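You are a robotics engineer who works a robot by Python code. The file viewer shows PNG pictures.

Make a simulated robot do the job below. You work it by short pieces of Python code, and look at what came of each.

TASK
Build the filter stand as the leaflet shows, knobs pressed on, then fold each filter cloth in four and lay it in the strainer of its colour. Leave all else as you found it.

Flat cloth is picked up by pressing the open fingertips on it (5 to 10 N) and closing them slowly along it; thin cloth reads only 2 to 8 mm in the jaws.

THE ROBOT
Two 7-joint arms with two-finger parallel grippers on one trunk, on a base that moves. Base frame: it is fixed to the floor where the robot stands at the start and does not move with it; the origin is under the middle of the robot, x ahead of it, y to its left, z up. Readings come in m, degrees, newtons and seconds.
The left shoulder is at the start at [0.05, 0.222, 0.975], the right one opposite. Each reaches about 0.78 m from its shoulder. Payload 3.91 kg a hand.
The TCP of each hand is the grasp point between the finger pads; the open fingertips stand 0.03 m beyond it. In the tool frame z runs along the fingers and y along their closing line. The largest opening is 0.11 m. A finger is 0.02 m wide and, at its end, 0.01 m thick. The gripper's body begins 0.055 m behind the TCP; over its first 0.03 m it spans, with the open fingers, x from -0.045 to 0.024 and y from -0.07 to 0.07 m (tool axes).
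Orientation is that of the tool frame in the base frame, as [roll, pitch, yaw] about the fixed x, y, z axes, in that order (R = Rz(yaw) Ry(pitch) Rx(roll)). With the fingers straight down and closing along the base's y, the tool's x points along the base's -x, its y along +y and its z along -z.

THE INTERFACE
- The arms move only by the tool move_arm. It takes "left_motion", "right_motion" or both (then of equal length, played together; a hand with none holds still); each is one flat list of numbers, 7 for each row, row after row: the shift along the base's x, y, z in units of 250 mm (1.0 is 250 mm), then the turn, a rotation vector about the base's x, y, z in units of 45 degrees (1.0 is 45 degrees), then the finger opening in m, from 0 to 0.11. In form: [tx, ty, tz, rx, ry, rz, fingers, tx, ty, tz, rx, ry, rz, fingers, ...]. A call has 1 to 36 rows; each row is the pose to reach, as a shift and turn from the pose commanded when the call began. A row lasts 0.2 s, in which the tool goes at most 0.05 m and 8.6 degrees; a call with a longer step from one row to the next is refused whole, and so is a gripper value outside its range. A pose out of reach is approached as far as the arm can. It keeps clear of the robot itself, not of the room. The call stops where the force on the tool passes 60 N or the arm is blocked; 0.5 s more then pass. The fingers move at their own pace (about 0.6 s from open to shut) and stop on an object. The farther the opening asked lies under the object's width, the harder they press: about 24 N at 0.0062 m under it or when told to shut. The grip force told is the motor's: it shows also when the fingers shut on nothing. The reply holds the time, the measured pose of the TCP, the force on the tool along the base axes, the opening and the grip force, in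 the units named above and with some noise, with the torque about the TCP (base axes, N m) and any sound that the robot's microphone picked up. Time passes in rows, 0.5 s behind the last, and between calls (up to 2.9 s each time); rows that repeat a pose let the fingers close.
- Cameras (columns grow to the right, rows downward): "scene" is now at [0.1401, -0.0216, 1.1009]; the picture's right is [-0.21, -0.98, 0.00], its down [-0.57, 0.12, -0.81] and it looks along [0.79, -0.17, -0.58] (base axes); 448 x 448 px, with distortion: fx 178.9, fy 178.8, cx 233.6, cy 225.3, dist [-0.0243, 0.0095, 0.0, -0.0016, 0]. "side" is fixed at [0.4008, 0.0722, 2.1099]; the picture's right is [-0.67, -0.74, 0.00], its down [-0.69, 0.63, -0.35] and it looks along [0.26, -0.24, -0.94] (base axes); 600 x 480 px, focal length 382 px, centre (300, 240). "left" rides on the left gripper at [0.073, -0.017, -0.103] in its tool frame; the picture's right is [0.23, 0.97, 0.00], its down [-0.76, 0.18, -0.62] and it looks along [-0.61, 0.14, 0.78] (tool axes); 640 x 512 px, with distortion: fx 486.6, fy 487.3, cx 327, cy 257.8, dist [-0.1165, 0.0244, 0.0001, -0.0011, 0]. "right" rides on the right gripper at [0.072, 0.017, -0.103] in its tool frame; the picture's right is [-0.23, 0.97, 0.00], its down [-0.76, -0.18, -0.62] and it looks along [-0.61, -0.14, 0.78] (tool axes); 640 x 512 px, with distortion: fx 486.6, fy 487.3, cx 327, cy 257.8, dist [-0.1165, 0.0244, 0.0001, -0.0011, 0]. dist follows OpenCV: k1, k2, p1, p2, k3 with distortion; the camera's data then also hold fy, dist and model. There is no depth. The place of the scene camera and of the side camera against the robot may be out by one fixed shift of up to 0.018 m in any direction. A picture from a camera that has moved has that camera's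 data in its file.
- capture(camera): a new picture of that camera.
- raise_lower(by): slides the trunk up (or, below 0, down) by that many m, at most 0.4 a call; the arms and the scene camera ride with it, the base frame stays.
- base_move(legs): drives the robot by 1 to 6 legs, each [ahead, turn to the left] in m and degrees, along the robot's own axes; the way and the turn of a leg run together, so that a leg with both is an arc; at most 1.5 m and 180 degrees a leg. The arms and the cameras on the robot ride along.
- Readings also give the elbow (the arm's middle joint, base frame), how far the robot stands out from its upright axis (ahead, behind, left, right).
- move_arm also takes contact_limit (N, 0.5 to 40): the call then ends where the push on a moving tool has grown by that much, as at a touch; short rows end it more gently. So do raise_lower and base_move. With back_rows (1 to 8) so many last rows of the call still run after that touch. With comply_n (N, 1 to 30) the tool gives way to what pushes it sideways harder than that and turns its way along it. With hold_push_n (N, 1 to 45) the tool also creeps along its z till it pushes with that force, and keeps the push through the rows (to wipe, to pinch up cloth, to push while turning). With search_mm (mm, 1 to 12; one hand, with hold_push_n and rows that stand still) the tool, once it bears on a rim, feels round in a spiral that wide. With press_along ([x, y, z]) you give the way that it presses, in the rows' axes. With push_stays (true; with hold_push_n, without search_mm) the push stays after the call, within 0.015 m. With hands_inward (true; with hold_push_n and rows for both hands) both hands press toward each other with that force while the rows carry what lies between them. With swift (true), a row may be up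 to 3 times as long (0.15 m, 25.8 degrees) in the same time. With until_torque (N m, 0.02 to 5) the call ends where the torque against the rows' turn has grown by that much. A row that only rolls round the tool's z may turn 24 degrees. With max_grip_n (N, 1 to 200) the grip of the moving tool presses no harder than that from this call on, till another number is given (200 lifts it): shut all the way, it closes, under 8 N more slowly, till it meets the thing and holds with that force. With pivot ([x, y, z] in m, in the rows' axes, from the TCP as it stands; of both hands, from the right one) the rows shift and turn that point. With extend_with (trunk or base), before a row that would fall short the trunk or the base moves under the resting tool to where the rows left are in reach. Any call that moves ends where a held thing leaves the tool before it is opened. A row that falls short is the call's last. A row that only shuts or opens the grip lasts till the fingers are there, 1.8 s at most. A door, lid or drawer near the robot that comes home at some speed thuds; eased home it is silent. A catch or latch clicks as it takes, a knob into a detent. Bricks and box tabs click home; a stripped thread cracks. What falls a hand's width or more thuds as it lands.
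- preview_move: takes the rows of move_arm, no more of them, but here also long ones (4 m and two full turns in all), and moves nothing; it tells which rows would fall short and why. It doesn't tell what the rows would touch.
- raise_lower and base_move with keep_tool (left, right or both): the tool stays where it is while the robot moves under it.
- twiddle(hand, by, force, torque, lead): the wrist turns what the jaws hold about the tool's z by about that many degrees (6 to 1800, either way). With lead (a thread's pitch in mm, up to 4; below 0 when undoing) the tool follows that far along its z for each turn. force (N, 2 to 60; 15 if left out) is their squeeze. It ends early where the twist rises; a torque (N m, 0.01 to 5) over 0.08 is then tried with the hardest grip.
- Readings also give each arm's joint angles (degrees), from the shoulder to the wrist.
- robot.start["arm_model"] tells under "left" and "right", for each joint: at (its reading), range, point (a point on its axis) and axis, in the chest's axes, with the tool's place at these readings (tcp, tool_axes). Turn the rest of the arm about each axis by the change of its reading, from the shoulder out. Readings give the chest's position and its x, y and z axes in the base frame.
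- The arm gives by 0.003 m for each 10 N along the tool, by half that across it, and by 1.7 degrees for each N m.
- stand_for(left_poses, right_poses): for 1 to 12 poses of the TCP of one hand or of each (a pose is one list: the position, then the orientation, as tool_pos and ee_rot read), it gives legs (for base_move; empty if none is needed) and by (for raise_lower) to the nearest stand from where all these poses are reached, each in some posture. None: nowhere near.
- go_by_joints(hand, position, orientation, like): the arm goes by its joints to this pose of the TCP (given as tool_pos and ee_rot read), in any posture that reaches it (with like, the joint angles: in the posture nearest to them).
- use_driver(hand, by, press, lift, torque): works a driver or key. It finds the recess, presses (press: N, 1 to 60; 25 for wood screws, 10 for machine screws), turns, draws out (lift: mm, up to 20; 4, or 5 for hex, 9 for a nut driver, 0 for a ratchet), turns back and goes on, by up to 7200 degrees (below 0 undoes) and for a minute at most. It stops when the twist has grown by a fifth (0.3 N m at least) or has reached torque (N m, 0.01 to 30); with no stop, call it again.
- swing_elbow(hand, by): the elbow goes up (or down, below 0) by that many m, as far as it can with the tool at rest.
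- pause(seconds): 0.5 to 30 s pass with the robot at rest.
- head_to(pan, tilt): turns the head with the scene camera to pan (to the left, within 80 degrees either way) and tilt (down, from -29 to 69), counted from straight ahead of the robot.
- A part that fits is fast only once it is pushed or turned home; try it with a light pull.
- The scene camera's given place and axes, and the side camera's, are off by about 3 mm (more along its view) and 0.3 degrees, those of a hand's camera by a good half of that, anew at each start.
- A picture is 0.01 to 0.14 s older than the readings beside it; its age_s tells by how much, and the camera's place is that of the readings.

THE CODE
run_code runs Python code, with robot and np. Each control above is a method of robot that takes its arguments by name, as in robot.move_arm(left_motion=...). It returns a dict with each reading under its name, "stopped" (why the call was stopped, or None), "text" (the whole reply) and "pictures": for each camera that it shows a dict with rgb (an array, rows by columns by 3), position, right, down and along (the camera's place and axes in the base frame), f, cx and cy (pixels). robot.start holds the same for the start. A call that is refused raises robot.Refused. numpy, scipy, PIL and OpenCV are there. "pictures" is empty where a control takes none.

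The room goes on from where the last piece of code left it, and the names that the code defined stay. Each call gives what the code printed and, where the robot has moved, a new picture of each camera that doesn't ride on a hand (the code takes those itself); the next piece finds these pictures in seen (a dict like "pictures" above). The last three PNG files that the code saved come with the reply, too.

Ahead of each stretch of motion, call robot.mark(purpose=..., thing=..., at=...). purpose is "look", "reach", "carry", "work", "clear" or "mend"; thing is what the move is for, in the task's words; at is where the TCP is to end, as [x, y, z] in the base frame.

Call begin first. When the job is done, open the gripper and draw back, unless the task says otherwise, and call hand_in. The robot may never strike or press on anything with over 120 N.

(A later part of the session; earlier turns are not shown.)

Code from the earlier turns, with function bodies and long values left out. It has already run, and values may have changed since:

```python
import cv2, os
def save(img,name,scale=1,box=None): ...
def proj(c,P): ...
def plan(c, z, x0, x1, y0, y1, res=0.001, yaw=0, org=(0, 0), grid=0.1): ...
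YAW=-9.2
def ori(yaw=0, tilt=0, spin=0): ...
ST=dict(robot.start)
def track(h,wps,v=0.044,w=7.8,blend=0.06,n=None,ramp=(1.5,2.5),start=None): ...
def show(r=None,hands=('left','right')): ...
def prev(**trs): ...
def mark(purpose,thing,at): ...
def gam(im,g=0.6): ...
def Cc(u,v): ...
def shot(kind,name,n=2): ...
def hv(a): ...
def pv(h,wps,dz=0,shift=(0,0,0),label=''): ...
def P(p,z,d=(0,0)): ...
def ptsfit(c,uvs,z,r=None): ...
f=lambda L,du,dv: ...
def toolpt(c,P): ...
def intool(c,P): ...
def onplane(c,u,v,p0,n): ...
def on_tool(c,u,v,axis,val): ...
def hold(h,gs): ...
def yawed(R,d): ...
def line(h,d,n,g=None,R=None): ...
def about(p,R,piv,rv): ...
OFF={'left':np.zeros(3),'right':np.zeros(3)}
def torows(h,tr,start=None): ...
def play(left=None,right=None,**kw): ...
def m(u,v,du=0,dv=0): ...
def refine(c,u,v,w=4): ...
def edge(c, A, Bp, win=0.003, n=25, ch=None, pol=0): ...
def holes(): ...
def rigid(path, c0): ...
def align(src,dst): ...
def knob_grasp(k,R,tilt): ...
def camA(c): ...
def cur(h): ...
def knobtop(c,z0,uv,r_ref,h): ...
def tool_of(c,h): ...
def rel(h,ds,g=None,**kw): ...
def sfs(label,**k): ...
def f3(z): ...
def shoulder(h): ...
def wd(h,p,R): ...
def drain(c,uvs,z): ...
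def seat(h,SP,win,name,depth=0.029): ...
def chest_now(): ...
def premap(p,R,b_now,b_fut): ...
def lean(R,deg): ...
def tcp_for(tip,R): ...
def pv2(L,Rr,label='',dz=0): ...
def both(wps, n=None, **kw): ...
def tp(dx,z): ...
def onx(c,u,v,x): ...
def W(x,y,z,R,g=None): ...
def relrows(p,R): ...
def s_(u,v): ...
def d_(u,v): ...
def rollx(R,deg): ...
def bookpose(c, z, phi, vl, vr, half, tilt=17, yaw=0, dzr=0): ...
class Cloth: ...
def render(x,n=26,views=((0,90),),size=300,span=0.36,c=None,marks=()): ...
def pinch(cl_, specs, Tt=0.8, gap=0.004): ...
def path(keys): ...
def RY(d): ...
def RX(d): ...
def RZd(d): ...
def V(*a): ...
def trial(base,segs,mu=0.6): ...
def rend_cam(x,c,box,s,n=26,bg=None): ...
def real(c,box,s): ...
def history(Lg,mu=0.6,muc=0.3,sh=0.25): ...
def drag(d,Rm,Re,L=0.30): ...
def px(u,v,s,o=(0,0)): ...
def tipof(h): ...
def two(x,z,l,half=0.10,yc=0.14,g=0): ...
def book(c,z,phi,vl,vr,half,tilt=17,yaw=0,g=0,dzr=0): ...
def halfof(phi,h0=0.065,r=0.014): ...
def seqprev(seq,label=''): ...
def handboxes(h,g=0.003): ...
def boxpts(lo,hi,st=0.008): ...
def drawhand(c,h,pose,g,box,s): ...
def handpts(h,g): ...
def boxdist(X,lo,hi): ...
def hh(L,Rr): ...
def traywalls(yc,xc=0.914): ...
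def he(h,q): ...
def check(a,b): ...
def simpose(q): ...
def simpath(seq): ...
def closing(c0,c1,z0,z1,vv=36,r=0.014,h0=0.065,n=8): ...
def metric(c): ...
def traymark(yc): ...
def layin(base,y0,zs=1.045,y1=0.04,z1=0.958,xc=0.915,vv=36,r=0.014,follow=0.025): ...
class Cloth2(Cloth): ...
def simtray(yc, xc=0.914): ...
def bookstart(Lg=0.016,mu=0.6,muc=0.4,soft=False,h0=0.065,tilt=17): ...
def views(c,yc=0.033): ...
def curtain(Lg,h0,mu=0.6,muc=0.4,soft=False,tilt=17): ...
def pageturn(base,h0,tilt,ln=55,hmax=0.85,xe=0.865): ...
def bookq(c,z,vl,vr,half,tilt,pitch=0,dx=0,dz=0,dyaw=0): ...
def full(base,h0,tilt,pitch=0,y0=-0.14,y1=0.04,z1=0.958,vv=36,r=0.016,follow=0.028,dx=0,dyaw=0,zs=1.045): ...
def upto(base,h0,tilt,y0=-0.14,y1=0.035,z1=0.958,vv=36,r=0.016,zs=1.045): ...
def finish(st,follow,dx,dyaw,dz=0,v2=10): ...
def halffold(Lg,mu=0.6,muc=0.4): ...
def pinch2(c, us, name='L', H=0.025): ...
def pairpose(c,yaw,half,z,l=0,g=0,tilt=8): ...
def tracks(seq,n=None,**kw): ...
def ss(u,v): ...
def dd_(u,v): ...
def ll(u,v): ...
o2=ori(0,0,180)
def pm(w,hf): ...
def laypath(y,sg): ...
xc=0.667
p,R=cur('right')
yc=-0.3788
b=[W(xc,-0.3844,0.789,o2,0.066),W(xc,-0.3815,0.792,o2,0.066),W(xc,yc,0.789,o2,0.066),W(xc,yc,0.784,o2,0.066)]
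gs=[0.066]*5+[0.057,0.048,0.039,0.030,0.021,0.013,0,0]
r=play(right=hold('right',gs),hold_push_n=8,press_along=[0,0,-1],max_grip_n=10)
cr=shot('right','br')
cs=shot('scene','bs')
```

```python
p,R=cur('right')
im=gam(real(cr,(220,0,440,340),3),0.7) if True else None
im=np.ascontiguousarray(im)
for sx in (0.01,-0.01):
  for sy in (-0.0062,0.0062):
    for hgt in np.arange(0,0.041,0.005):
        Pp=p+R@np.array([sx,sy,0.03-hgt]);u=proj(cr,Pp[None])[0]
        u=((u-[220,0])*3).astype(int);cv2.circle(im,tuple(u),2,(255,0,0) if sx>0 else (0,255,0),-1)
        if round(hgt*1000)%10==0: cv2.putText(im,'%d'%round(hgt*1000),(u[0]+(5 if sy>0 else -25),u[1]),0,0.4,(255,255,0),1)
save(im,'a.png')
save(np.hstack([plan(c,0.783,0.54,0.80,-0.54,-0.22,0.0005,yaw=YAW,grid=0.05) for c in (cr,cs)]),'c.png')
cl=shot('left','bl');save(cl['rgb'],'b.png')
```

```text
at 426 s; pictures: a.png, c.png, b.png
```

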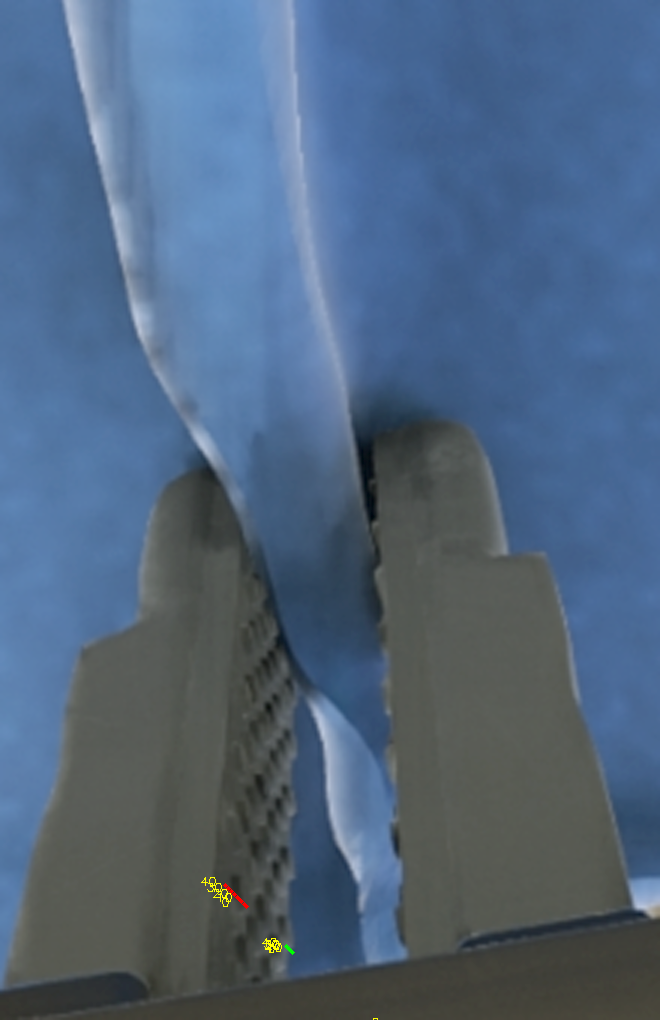

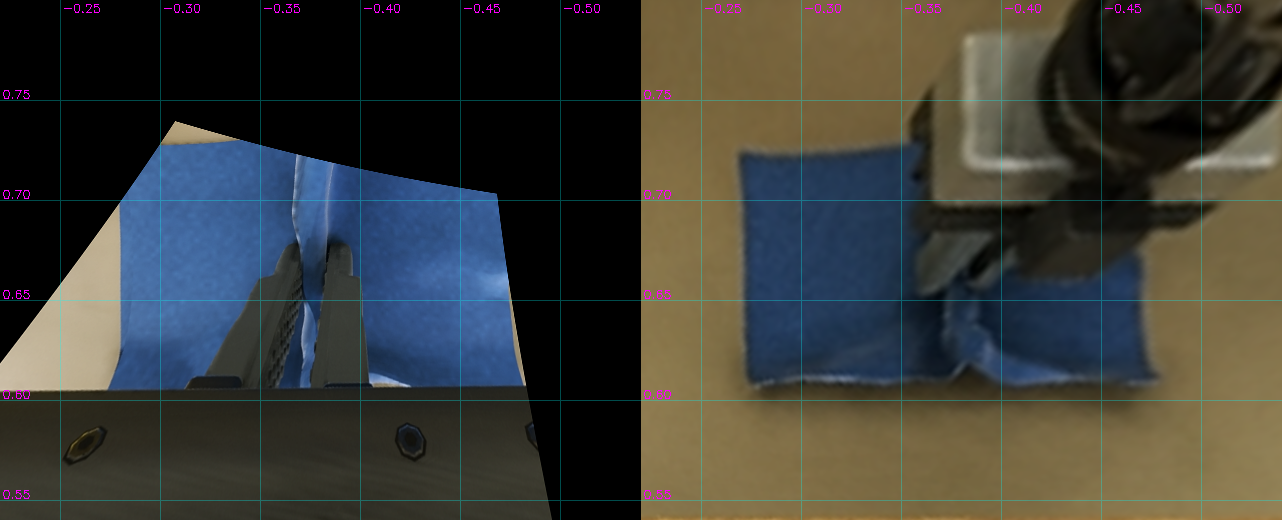

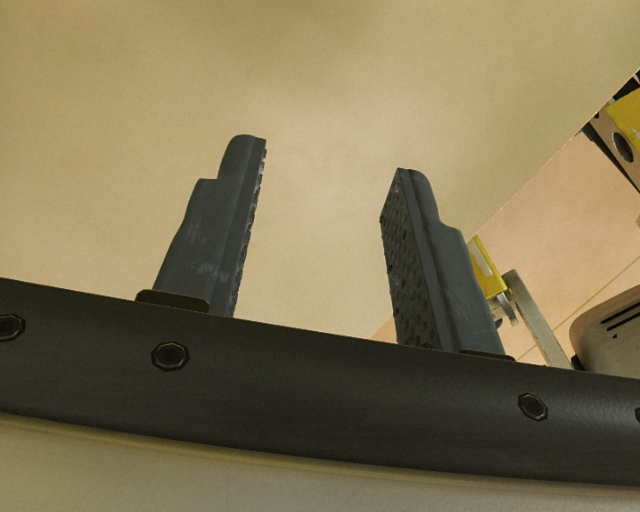

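```python
p,R=cur('right');print(p,R,cr['position'],R.T@(np.array(cr['position'])-p))
print(proj(cr,np.array([p+R@np.array([0.01,0,z]) for z in (0.03,0.02,0.01,0)])))
```

```text
[ 0.5979 -0.4801  0.8099] [[ 0.988  -0.1547  0.0037]
 [-0.1547 -0.988   0.0012]
 [ 0.0035 -0.0017 -1.    ]] [ 0.6679 -0.5076  0.9146] [ 0.0738  0.0162 -0.1044]
[[321.9216 148.8783]
 [321.6535 164.5199]
 [321.3526 182.1125]
 [321.0127 202.0262]]
at 426 s; pictures: none, as the robot has not moved
```

```python
def ruler(cr,h,w):
    p,R=cur(h)
    im=np.ascontiguousarray(gam(real(cr,(220,0,440,340),3),0.7))
    for sx in (0.01,-0.01):
      for sy in (-w/2,w/2):
        for hgt in np.arange(0,0.041,0.005):
            u=proj(cr,p+R@np.array([sx,sy,0.03-hgt]))
            u=((u-[220,0])*3).astype(int);cv2.circle(im,(int(u[0]),int(u[1])),2,(255,0,0) if sx>0 else (0,255,0),-1)
            if round(hgt*1000)%10==0: cv2.putText(im,'%d'%round(hgt*1000),(int(u[0]+(5 if sy>0 else -25)),int(u[1])),0,0.4,(255,80,80) if sx>0 else (0,255,0),1)
    return im
save(ruler(cr,'right',0.0125),'a.png')
cs=shot('scene','bs',6);save(gam(real(cs,(225,260,305,340),10),0.7),'b.png')
```

```text
at 426 s; pictures: a.png, b.png
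```

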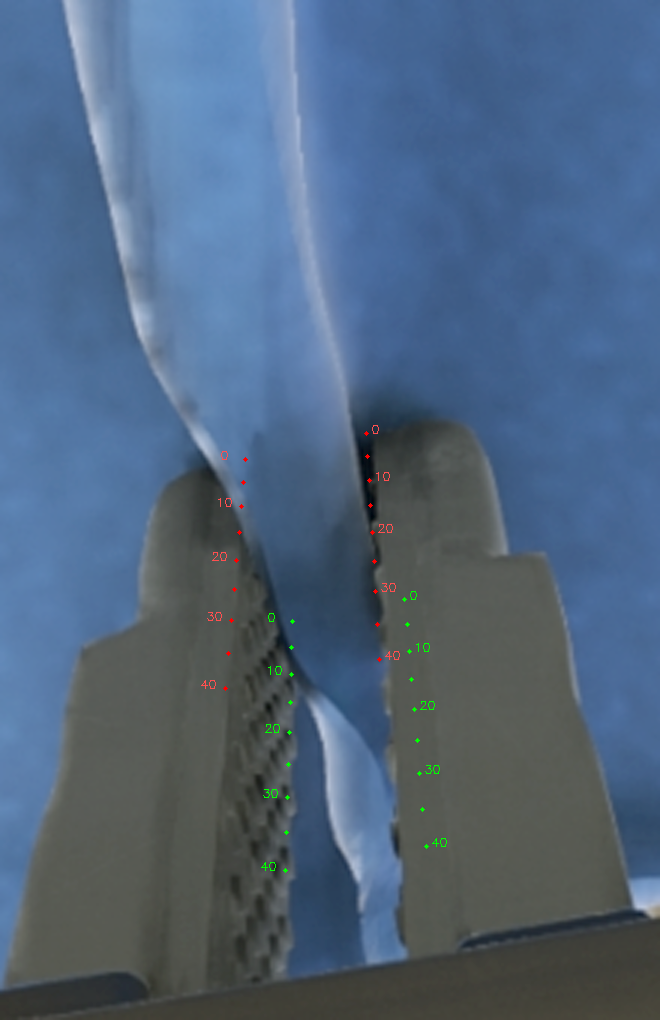

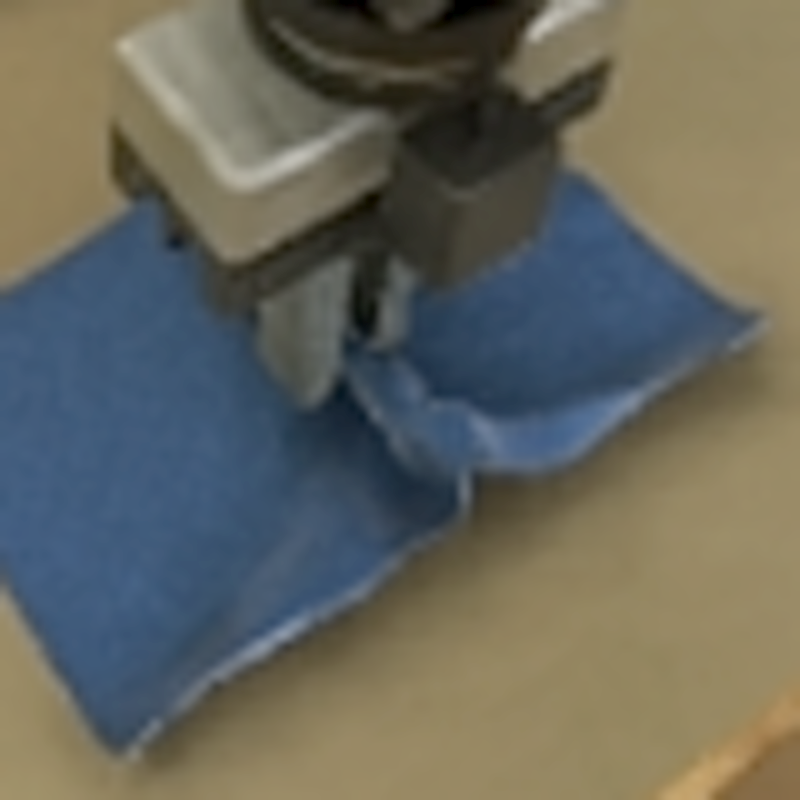

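```python
p,R=cur('right')
mark('mend','blue filter cloth',p)
gs=[0.016,0.025,0.034,0.043,0.052,0.060,0.066,0.066]
r=play(right=hold('right',gs),hold_push_n=7,press_along=[0,0,-1])
cr=shot('right','br');cs=shot('scene','bs')
save(gam(cr['rgb'],0.7),'a.png');save(real(cs,(180,220,340,380),5),'b.png');print(tipof('right'))
save(np.hstack([plan(c,0.783,0.54,0.80,-0.54,-0.22,0.0005,yaw=YAW,grid=0.05) for c in (cr,cs)]),'c.png')
```

```text
> right joints allow a turn about the tool's z of: [120.0, -220.0]
t=428.8 right T [ 0.6673 -0.3775  0.8099] z[-0.  0. -1.] y[ 0.003 -1.    -0.   ] F [0.  1.1 7.2] M [-0.27  0.03 -0.02] w 0.0655 gf 0.1 
     q [92.6, 42.5, -107.8, 113.1, -94.6, 74.5, 51.5] el [ 0.481 -0.585  1.078]
[ 0.6673 -0.3775  0.7799]
at 429 s; pictures: scene, side, a.png, b.png, c.png
```

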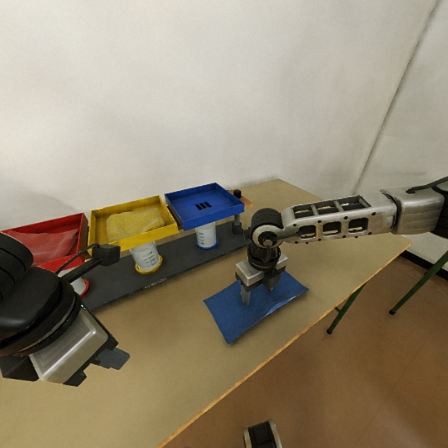

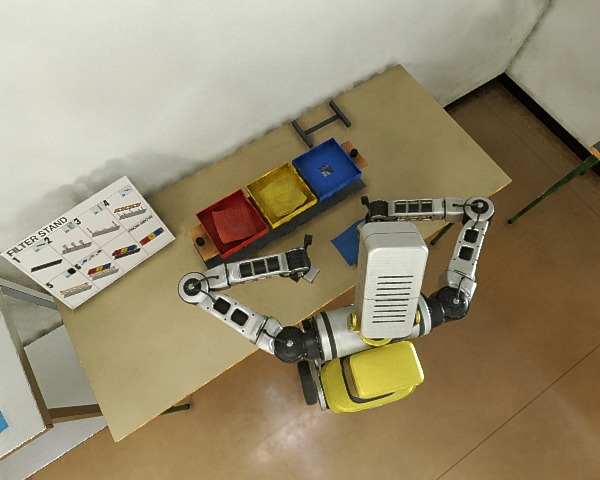

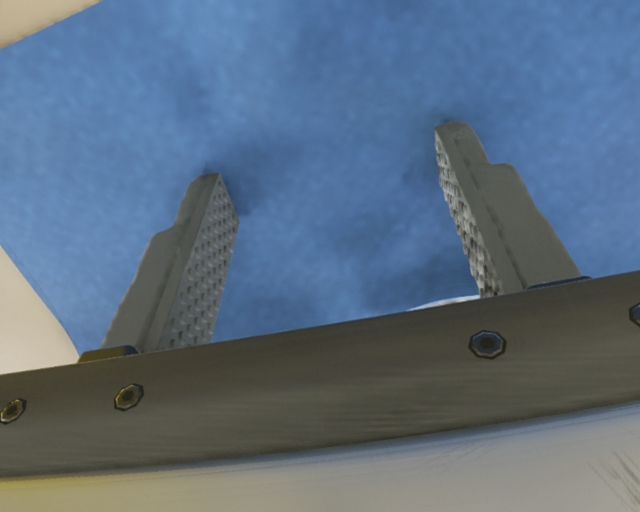

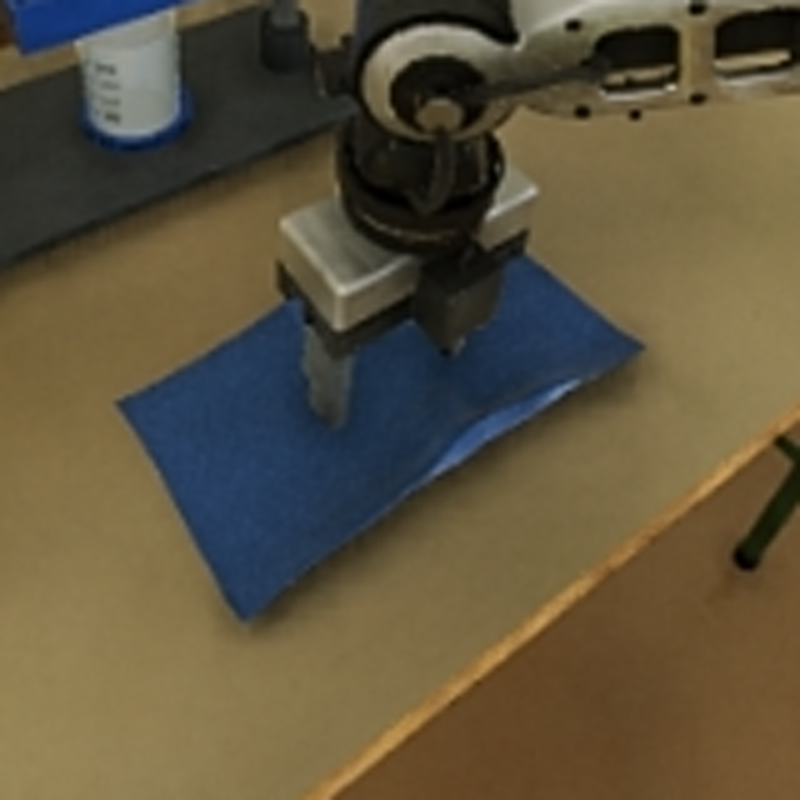

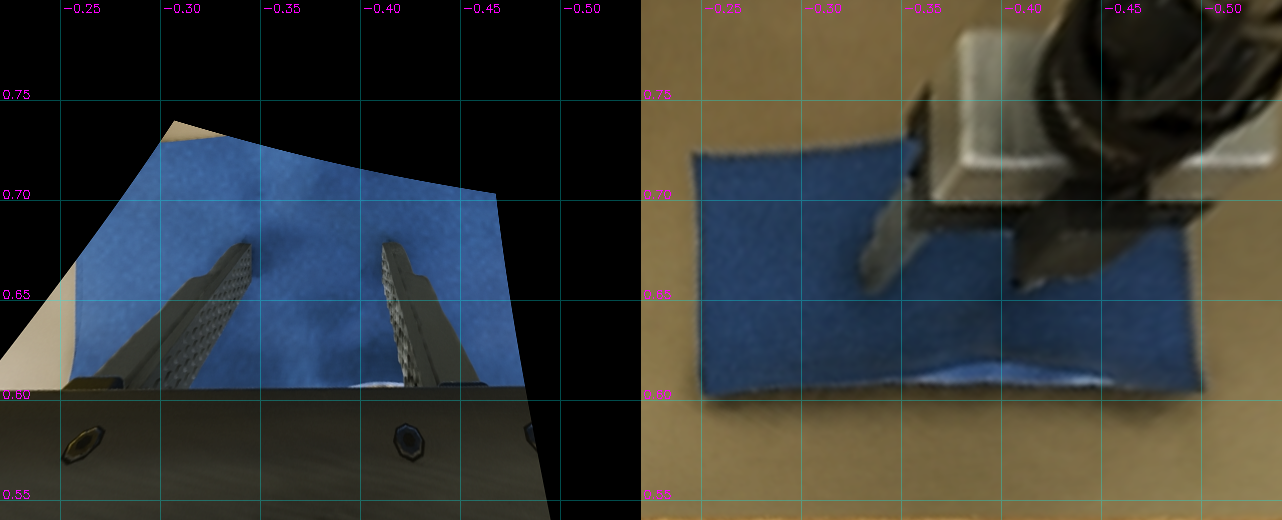

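```python
yc=-0.3792
OFF['right']=np.array([0,0,-0.004])
b=[W(xc,-0.378,0.789,o2,0.066),W(xc,-0.3785,0.793,o2,0.066),W(xc,yc,0.793,o2,0.037),W(xc,yc,0.792,o2,0.037),W(xc,yc,0.790,o2,0.037),W(xc,yc,0.785,o2,0.037)]
mark('mend','blue filter cloth',b[-1][0])
r=play(right=b);print(tipof('right'))
gs=[0.037]*5+[0.029,0.021,0.013,0,0]
mark('work','blue filter cloth',b[-1][0])
r=play(right=hold('right',gs),hold_push_n=8,press_along=[0,0,-1],max_grip_n=10)
cr=shot('right','br');cs=shot('scene','bs')
save(gam(cr['rgb'],0.7),'a.png');save(real(cs,(180,220,340,380),5),'b.png');print(tipof('right'))
save(ruler(cr,'right',0.004),'c.png')
```

```text
> right joints allow a turn about the tool's z of: [120.0, -220.0]
t=432.0 right T [ 0.6666 -0.3804  0.8157] z[-0.002  0.002 -1.   ] y[ 0.002 -1.    -0.002] F [-0.   0.2  0.9] M [-0.09  0.09  0.01] w 0.0382 gf 0.1 
     q [93.0, 43.3, -107.1, 113.4, -93.8, 75.3, 51.0] el [ 0.478 -0.586  1.08 ]
[ 0.6665 -0.3803  0.7857]
  > right joints allow a turn about the tool's z of: [120.0, -220.0]
t=435.6 right T [ 0.6668 -0.3799  0.81  ] z[ 0.003  0.002 -1.   ] y[ 0.    -1.    -0.002] F [ 0.9 -0.4  9.6] M [-0.12  0.03 -0.01] w 0.002 gf 10.6 
     q [92.1, 43.2, -107.3, 113.3, -95.0, 74.7, 51.4] el [ 0.478 -0.586  1.077]
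[ 0.6669 -0.3799  0.78  ]
at 436 s; pictures: scene, side, a.png, b.png, c.png
```

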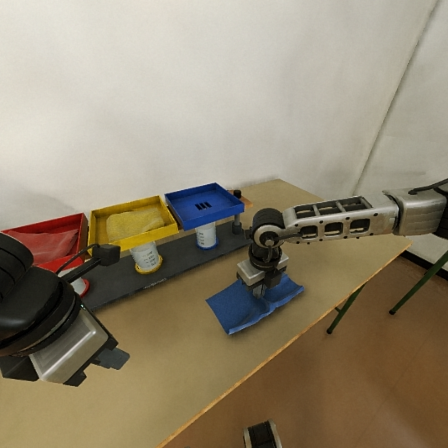

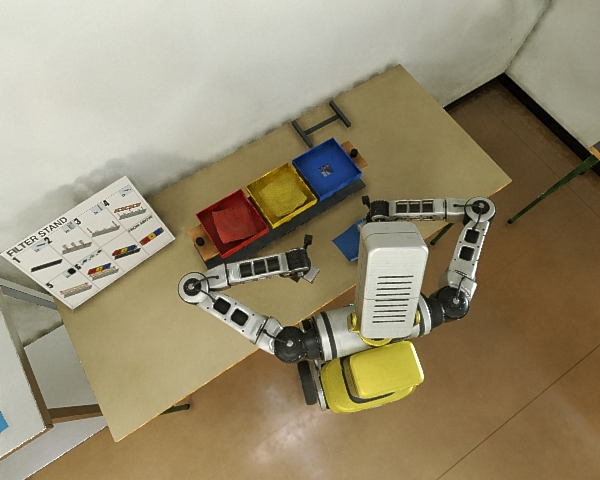

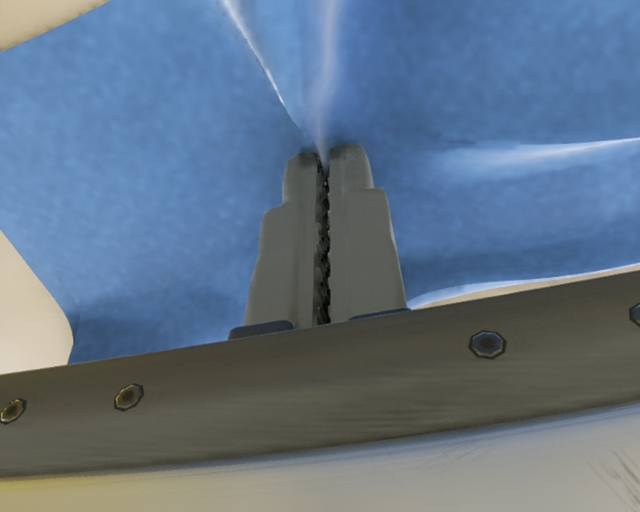

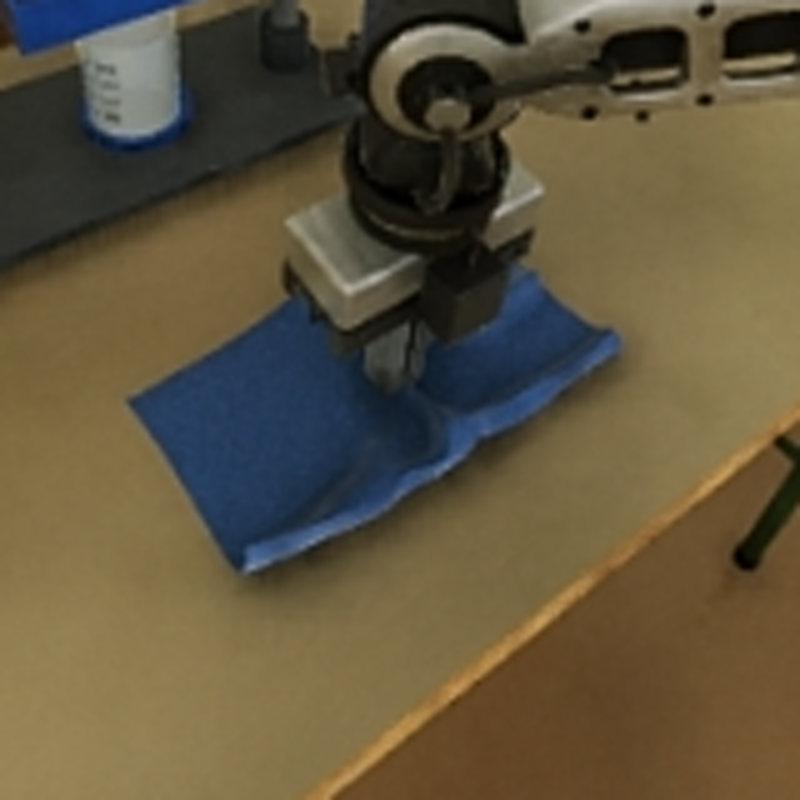

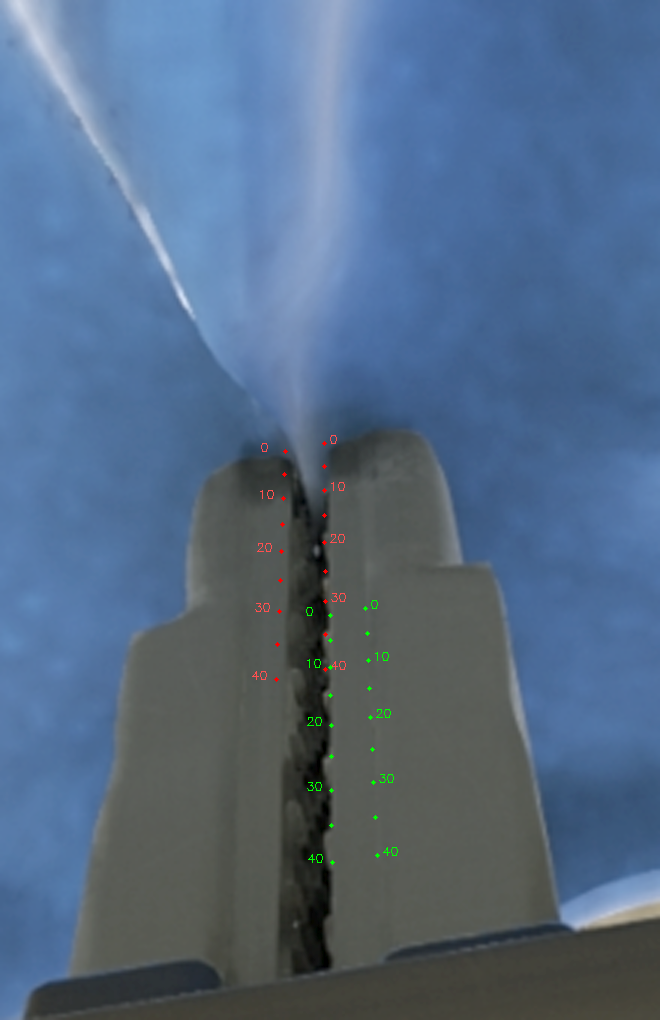

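```python
yc=-0.3795
OFF['right']=np.array([0,0,-0.004])
b=[W(xc,yc,0.783,o2,0.0),W(xc,yc,0.786,o2,0.012),W(xc,yc,0.792,o2,0.014),W(xc,yc,0.795,o2,0.026),W(xc,yc,0.795,o2,0.04),W(xc,yc,0.795,o2,0.04)]
mark('mend','blue filter cloth',b[-1][0])
r=play(right=b);print(tipof('right'))
cr=shot('right','br');cs=shot('scene','bs')
save(gam(cr['rgb'],0.7),'a.png');save(real(cs,(180,220,340,380),5),'b.png')
save(np.hstack([plan(c,0.782,0.54,0.80,-0.54,-0.22,0.0005,yaw=YAW,grid=0.05) for c in (cr,cs)]),'c.png')
```

```text
> right joints allow a turn about the tool's z of: [120.0, -220.0]
t=436.9 right T [ 0.6665 -0.3795  0.8258] z[-0.007 -0.002 -1.   ] y[ 0.    -1.     0.002] F [ 0.9 -0.1 -0.4] M [-0.21  0.05 -0.1 ] w 0.04 gf 0.0 
     q [93.8, 43.2, -106.0, 113.7, -92.6, 77.0, 51.2] el [ 0.478 -0.586  1.084]
[ 0.6662 -0.3795  0.7958]
at 437 s; pictures: scene, side, a.png, b.png, c.png
```

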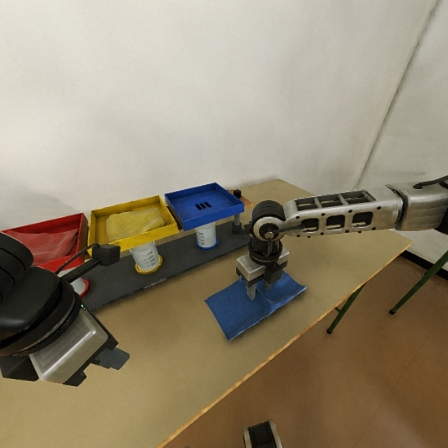

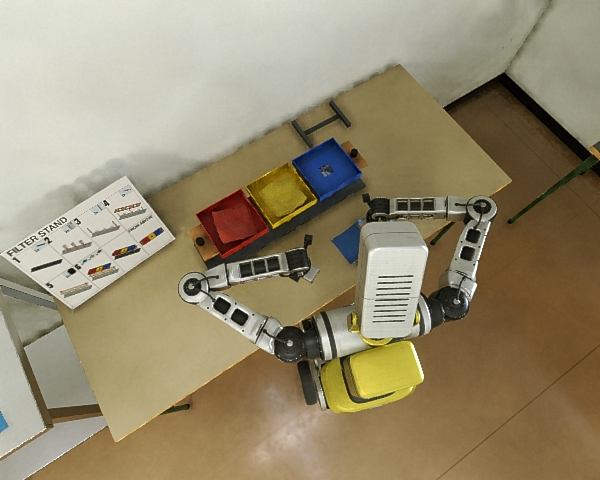

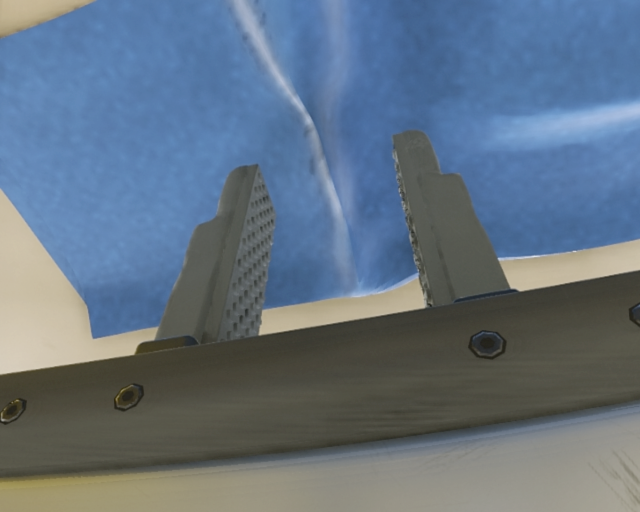

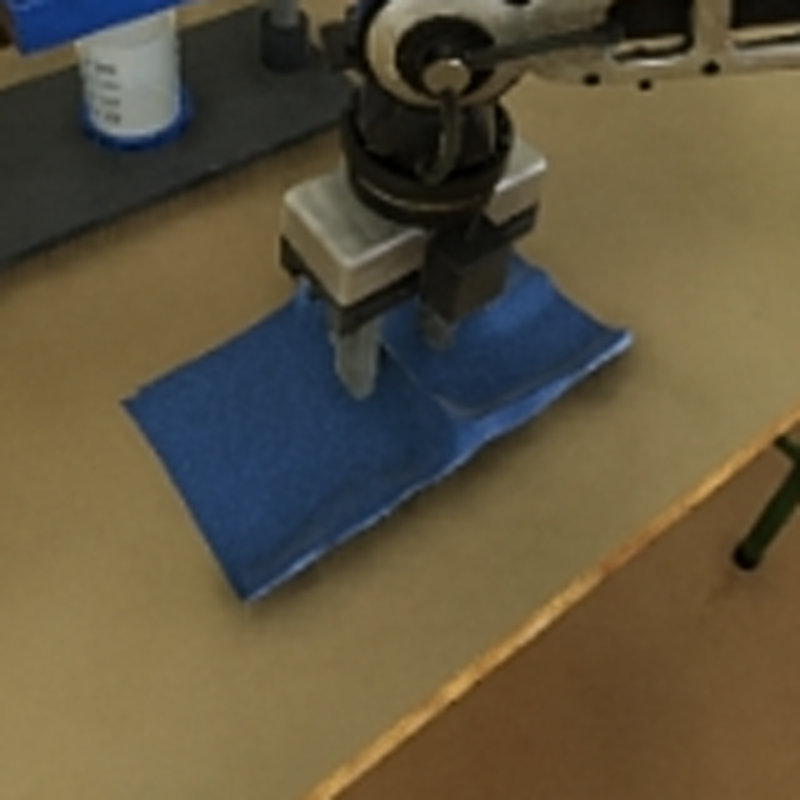

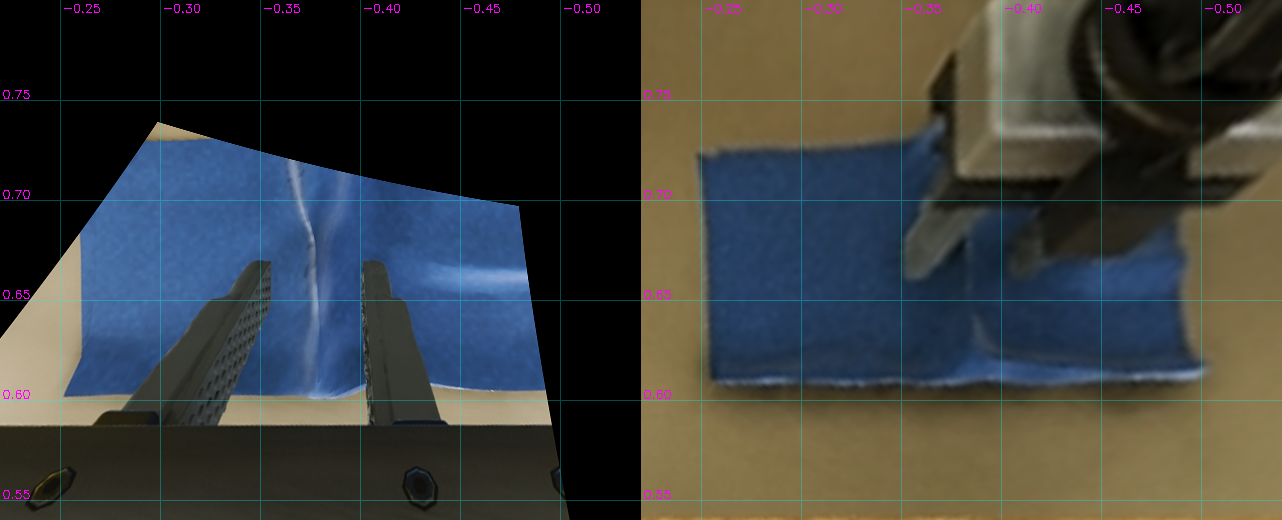

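```python
yc=-0.379
b=[W(xc,yc,0.795,o2,0.057),W(xc,yc,0.792,o2,0.057),W(xc,yc,0.785,o2,0.057)]
mark('reach','blue filter cloth',b[-1][0])
r=play(right=b);print(tipof('right'))
gs=[0.057]*5+[0.048,0.039,0.030,0.021,0.013,0,0]
mark('work','blue filter cloth',b[-1][0])
r=play(right=hold('right',gs),hold_push_n=8,press_along=[0,0,-1],max_grip_n=10)
cr=shot('right','br');cs=shot('scene','bs')
save(gam(cr['rgb'],0.7),'a.png');save(real(cs,(180,220,340,380),5),'b.png');print(tipof('right'))
save(ruler(cr,'right',ST['right_opening']+0.002 if 'right_opening' in ST else 0.006),'c.png')
```

```text
> right joints allow a turn about the tool's z of: [120.0, -220.0]
t=437.9 right T [ 0.6675 -0.3789  0.815 ] z[-0.002  0.005 -1.   ] y[-0.    -1.    -0.005] F [-0.5 -1.2  1.6] M [-0.01 -0.    0.12] w 0.0571 gf 0.1 
     q [92.4, 43.1, -106.5, 113.2, -94.0, 75.5, 51.2] el [ 0.479 -0.586  1.078]
[ 0.6674 -0.3788  0.785 ]
  > right joints allow a turn about the tool's z of: [120.0, -220.0]
t=446.5 right T [ 0.6678 -0.3788  0.8099] z[ 0.003  0.004 -1.   ] y[ 0.004 -1.    -0.003] F [ 1.1 -0.2  8.5] M [-0.16  0.15 -0.02] w 0.0032 gf 10.5 
     q [91.6, 43.1, -106.5, 113.1, -95.1, 75.1, 51.1] el [ 0.479 -0.586  1.074]
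[ 0.6679 -0.3787  0.7799]
at 447 s; pictures: scene, side, a.png, b.png, c.png
```

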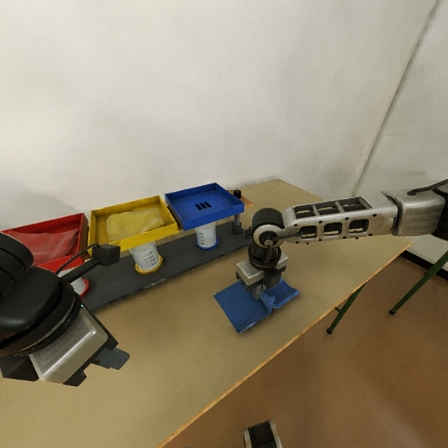

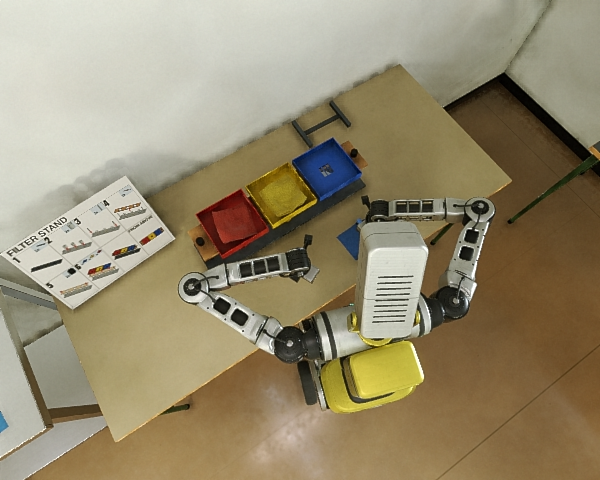

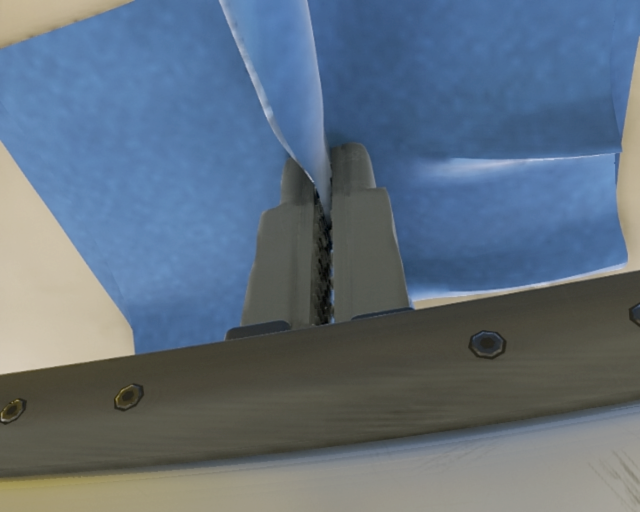

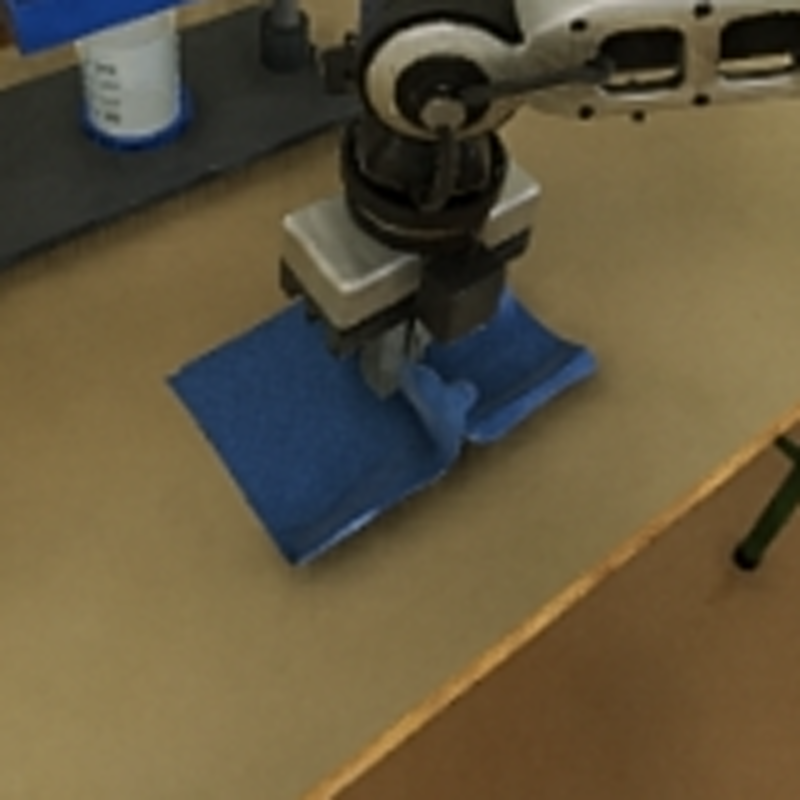

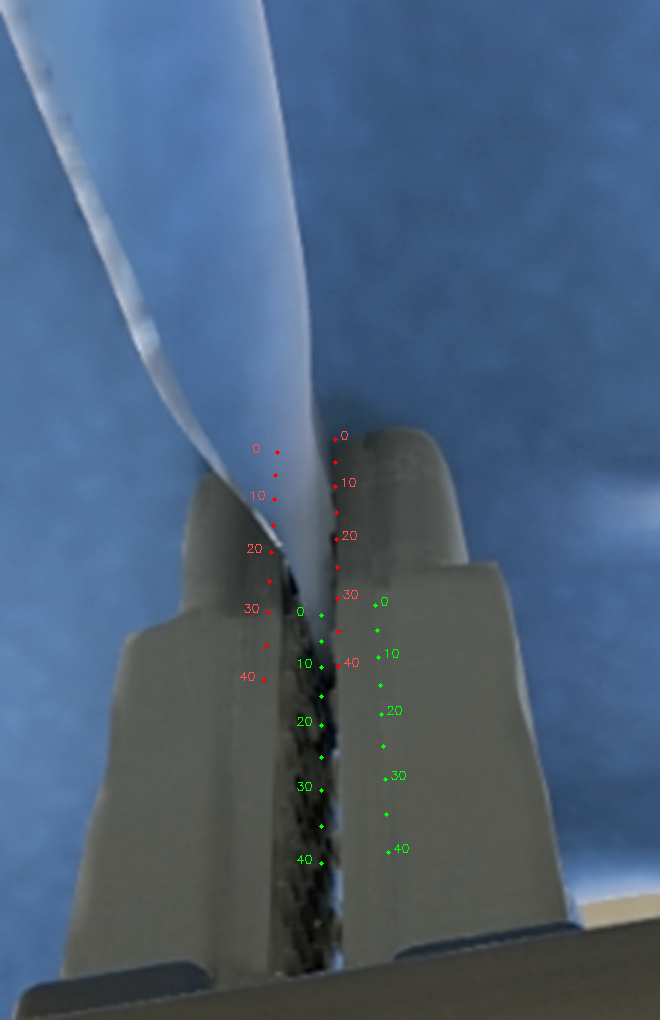

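```python
OFF['right']=np.array([0,0,-0.004])
b=[W(xc,yc,0.780,o2,0.0)]*2+track('right',[W(xc,yc,0.85,o2,0.0)],v=0.018)
mark('work','blue filter cloth',b[-1][0])
r=play(right=b,max_grip_n=20)
cr=shot('right','br');cs=shot('scene','bs')
save(gam(cr['rgb'],0.7),'a.png');save(real(cs,(180,200,340,360),5),'b.png');print(tipof('right'))
```

```text
> right joints allow a turn about the tool's z of: [120.0, -220.0]
t=448.4 right T [ 0.6658 -0.3799  0.8802] z[-0.002 -0.003 -1.   ] y[-0.005 -1.     0.003] F [ 0.2 -0.1  0.7] M [-0.19 -0.08 -0.03] w 0.0025 gf 24.3 
     q [98.7, 44.7, -100.9, 115.3, -86.5, 83.2, 51.0] el [ 0.47  -0.589  1.104]
[ 0.6658 -0.38    0.8502]
at 448 s; pictures: scene, side, a.png, b.png
```

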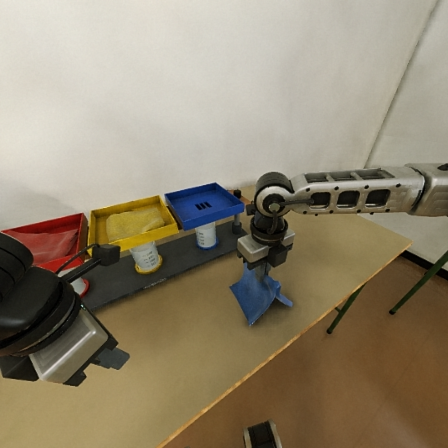

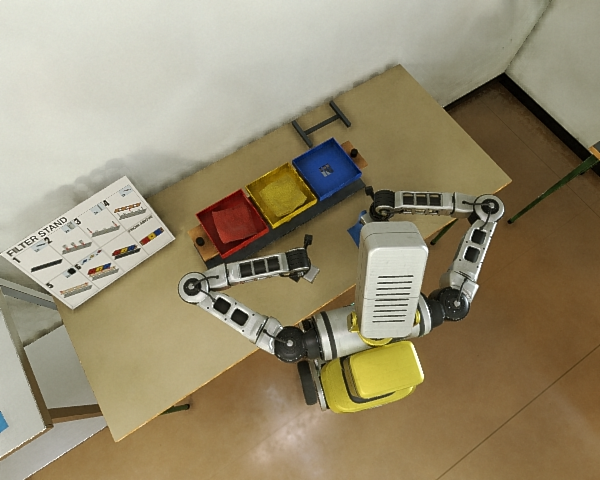

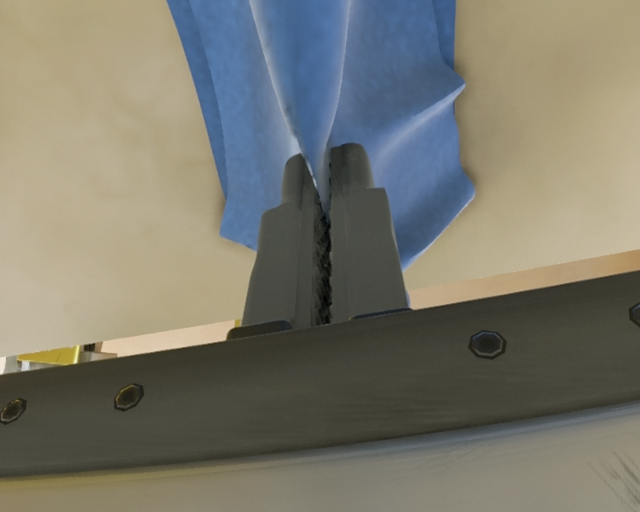

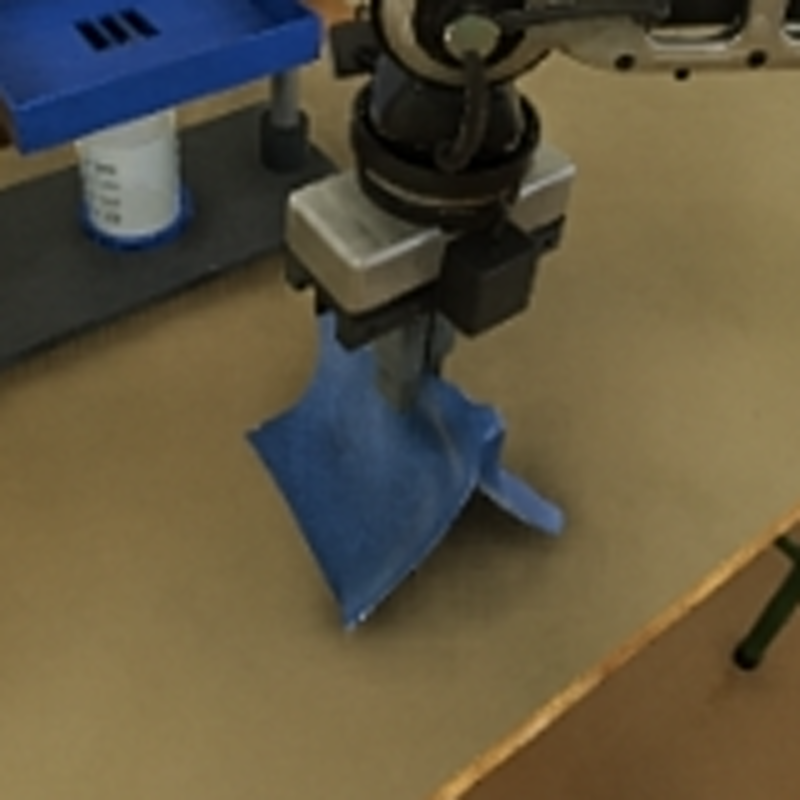

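```python
yb=-0.347
b=track('right',[W(0.672,-0.376,0.93,ori(8,0,180),0.0),W(0.76,yb,1.10,lean(ori(70,0,180),25),0.0)],v=0.03,w=6.5)
a=hold('left',[0.04]*len(b));check(a,b);prev(right=b);print(len(b))
mark('carry','blue filter cloth',laypath(yb,1)[1][-1][0])
r=play(right=b)
cr=shot('right','br');cs=shot('scene','bs')
save(gam(cr['rgb'],0.7),'a.png');save(real(cs,(150,100,330,280),5),'b.png');print(tipof('right'))
```

```text
min hand-hand, L-stand, L-table, R-stand, R-table [0.1394 0.0983 0.099  0.0599 0.0807] rows [6 0 0 0 0]
PREVIEW {'right': 15} every row is in reach
15
  > right joints allow a turn about the tool's z of: [220.0, -150.0]
t=451.8 right T [ 0.7479 -0.3467  1.1272] z[ 0.422 -0.004 -0.907] y[ 0.853 -0.338  0.398] F [ 0.5 -1.1  0.2] M [ 0.36 -0.   -0.23] w 0.0025 gf 24.3 
     q [118.0, 34.0, -81.9, 98.4, -81.7, 92.8, -22.3] el [ 0.488 -0.548  1.198]
[ 0.7605 -0.3469  1.1   ]
at 452 s; pictures: scene, side, a.png, b.png
```

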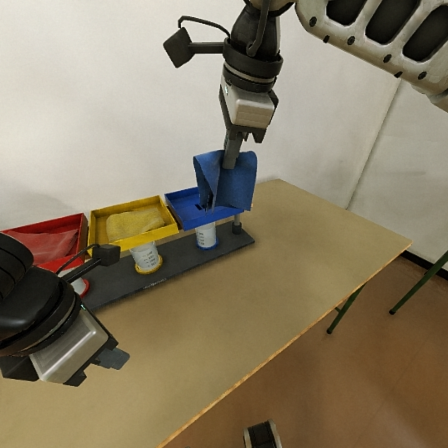

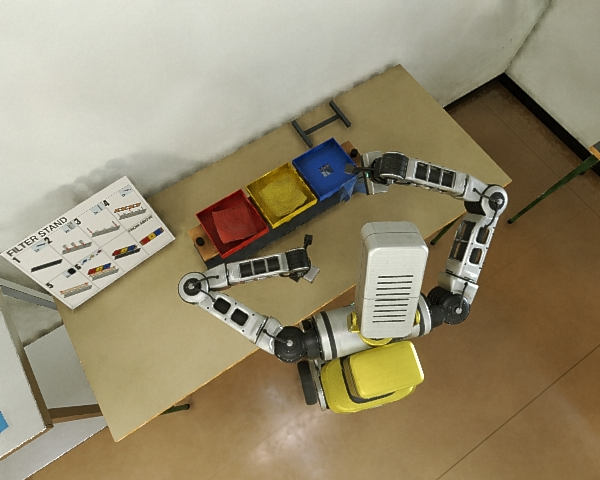

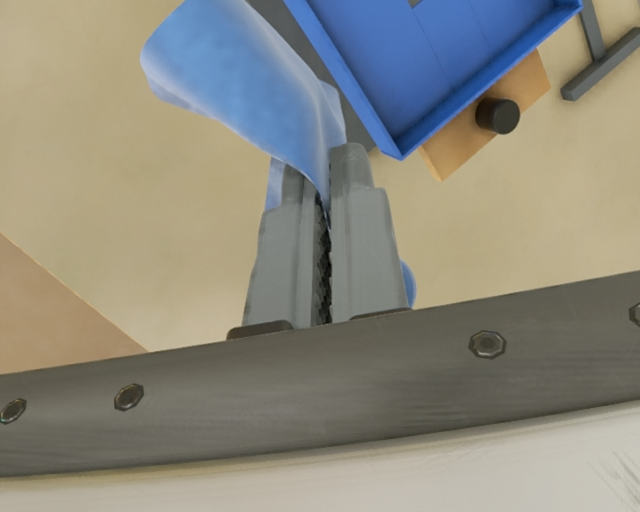

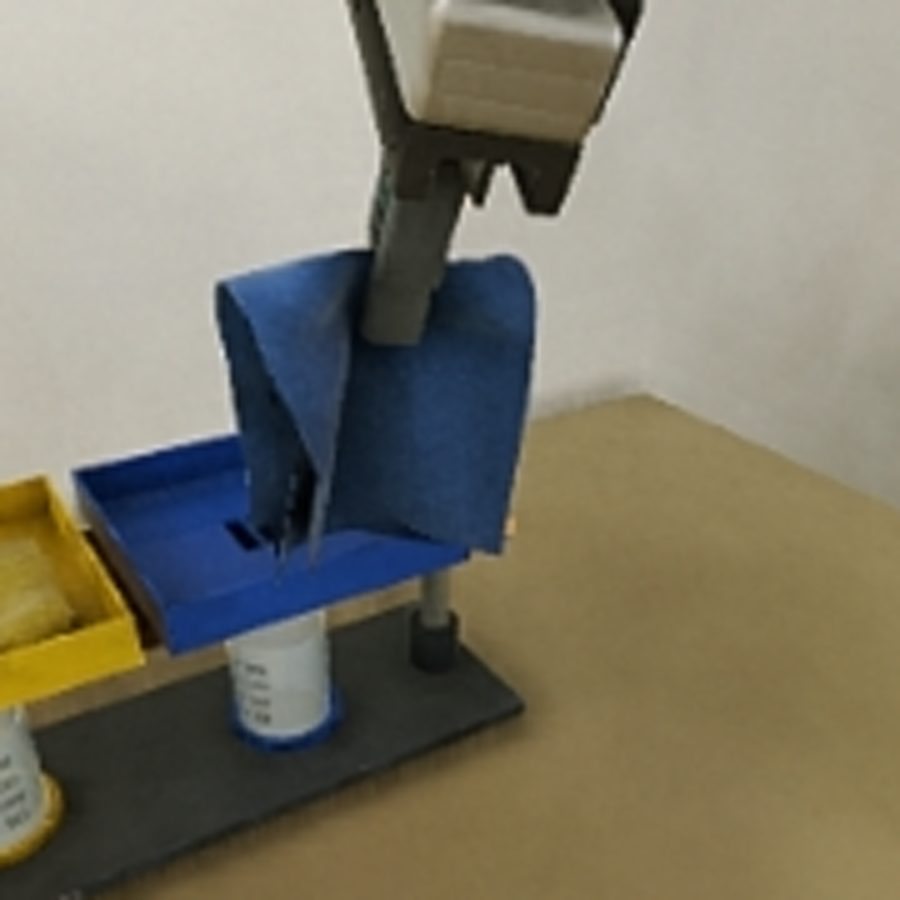

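```python
c1,l1=laypath(yb,1)
b=track('right',c1,v=0.03,w=6.5)
a=hold('left',[0.04]*len(b));check(a,b);prev(right=b);print(len(b))
r=play(right=b)
cr=shot('right','br');cs=shot('scene','bs',4);cd=shot('side','bd',4)
save(gam(cr['rgb'],0.7),'a.png');save(gam(real(cs,(150,110,270,230),7),0.8),'b.png');print(tipof('right'))
save(gam(real(cd,(280,110,400,220),7),0.8),'c.png')
```

```text
min hand-hand, L-stand, L-table, R-stand, R-table [0.1764 0.0983 0.099  0.1134 0.2967] rows [1 0 0 9 9]
PREVIEW {'right': 10} every row is in reach
10
  > right joints allow a turn about the tool's z of: [240.0, -110.0]
t=454.1 right T [ 0.9726 -0.3467  1.1045] z[ 0.738  0.002 -0.674] y[ 0.674 -0.     0.738] F [ 0.1 -1.   0.8] M [-0.22  0.2   0.05] w 0.0025 gf 24.1 
     q [105.8, 11.4, -85.5, 56.8, -103.8, 62.7, -59.2] el [ 0.578 -0.461  1.156]
[ 0.9947 -0.3466  1.0843]
at 454 s; pictures: scene, side, a.png, b.png, c.png
```

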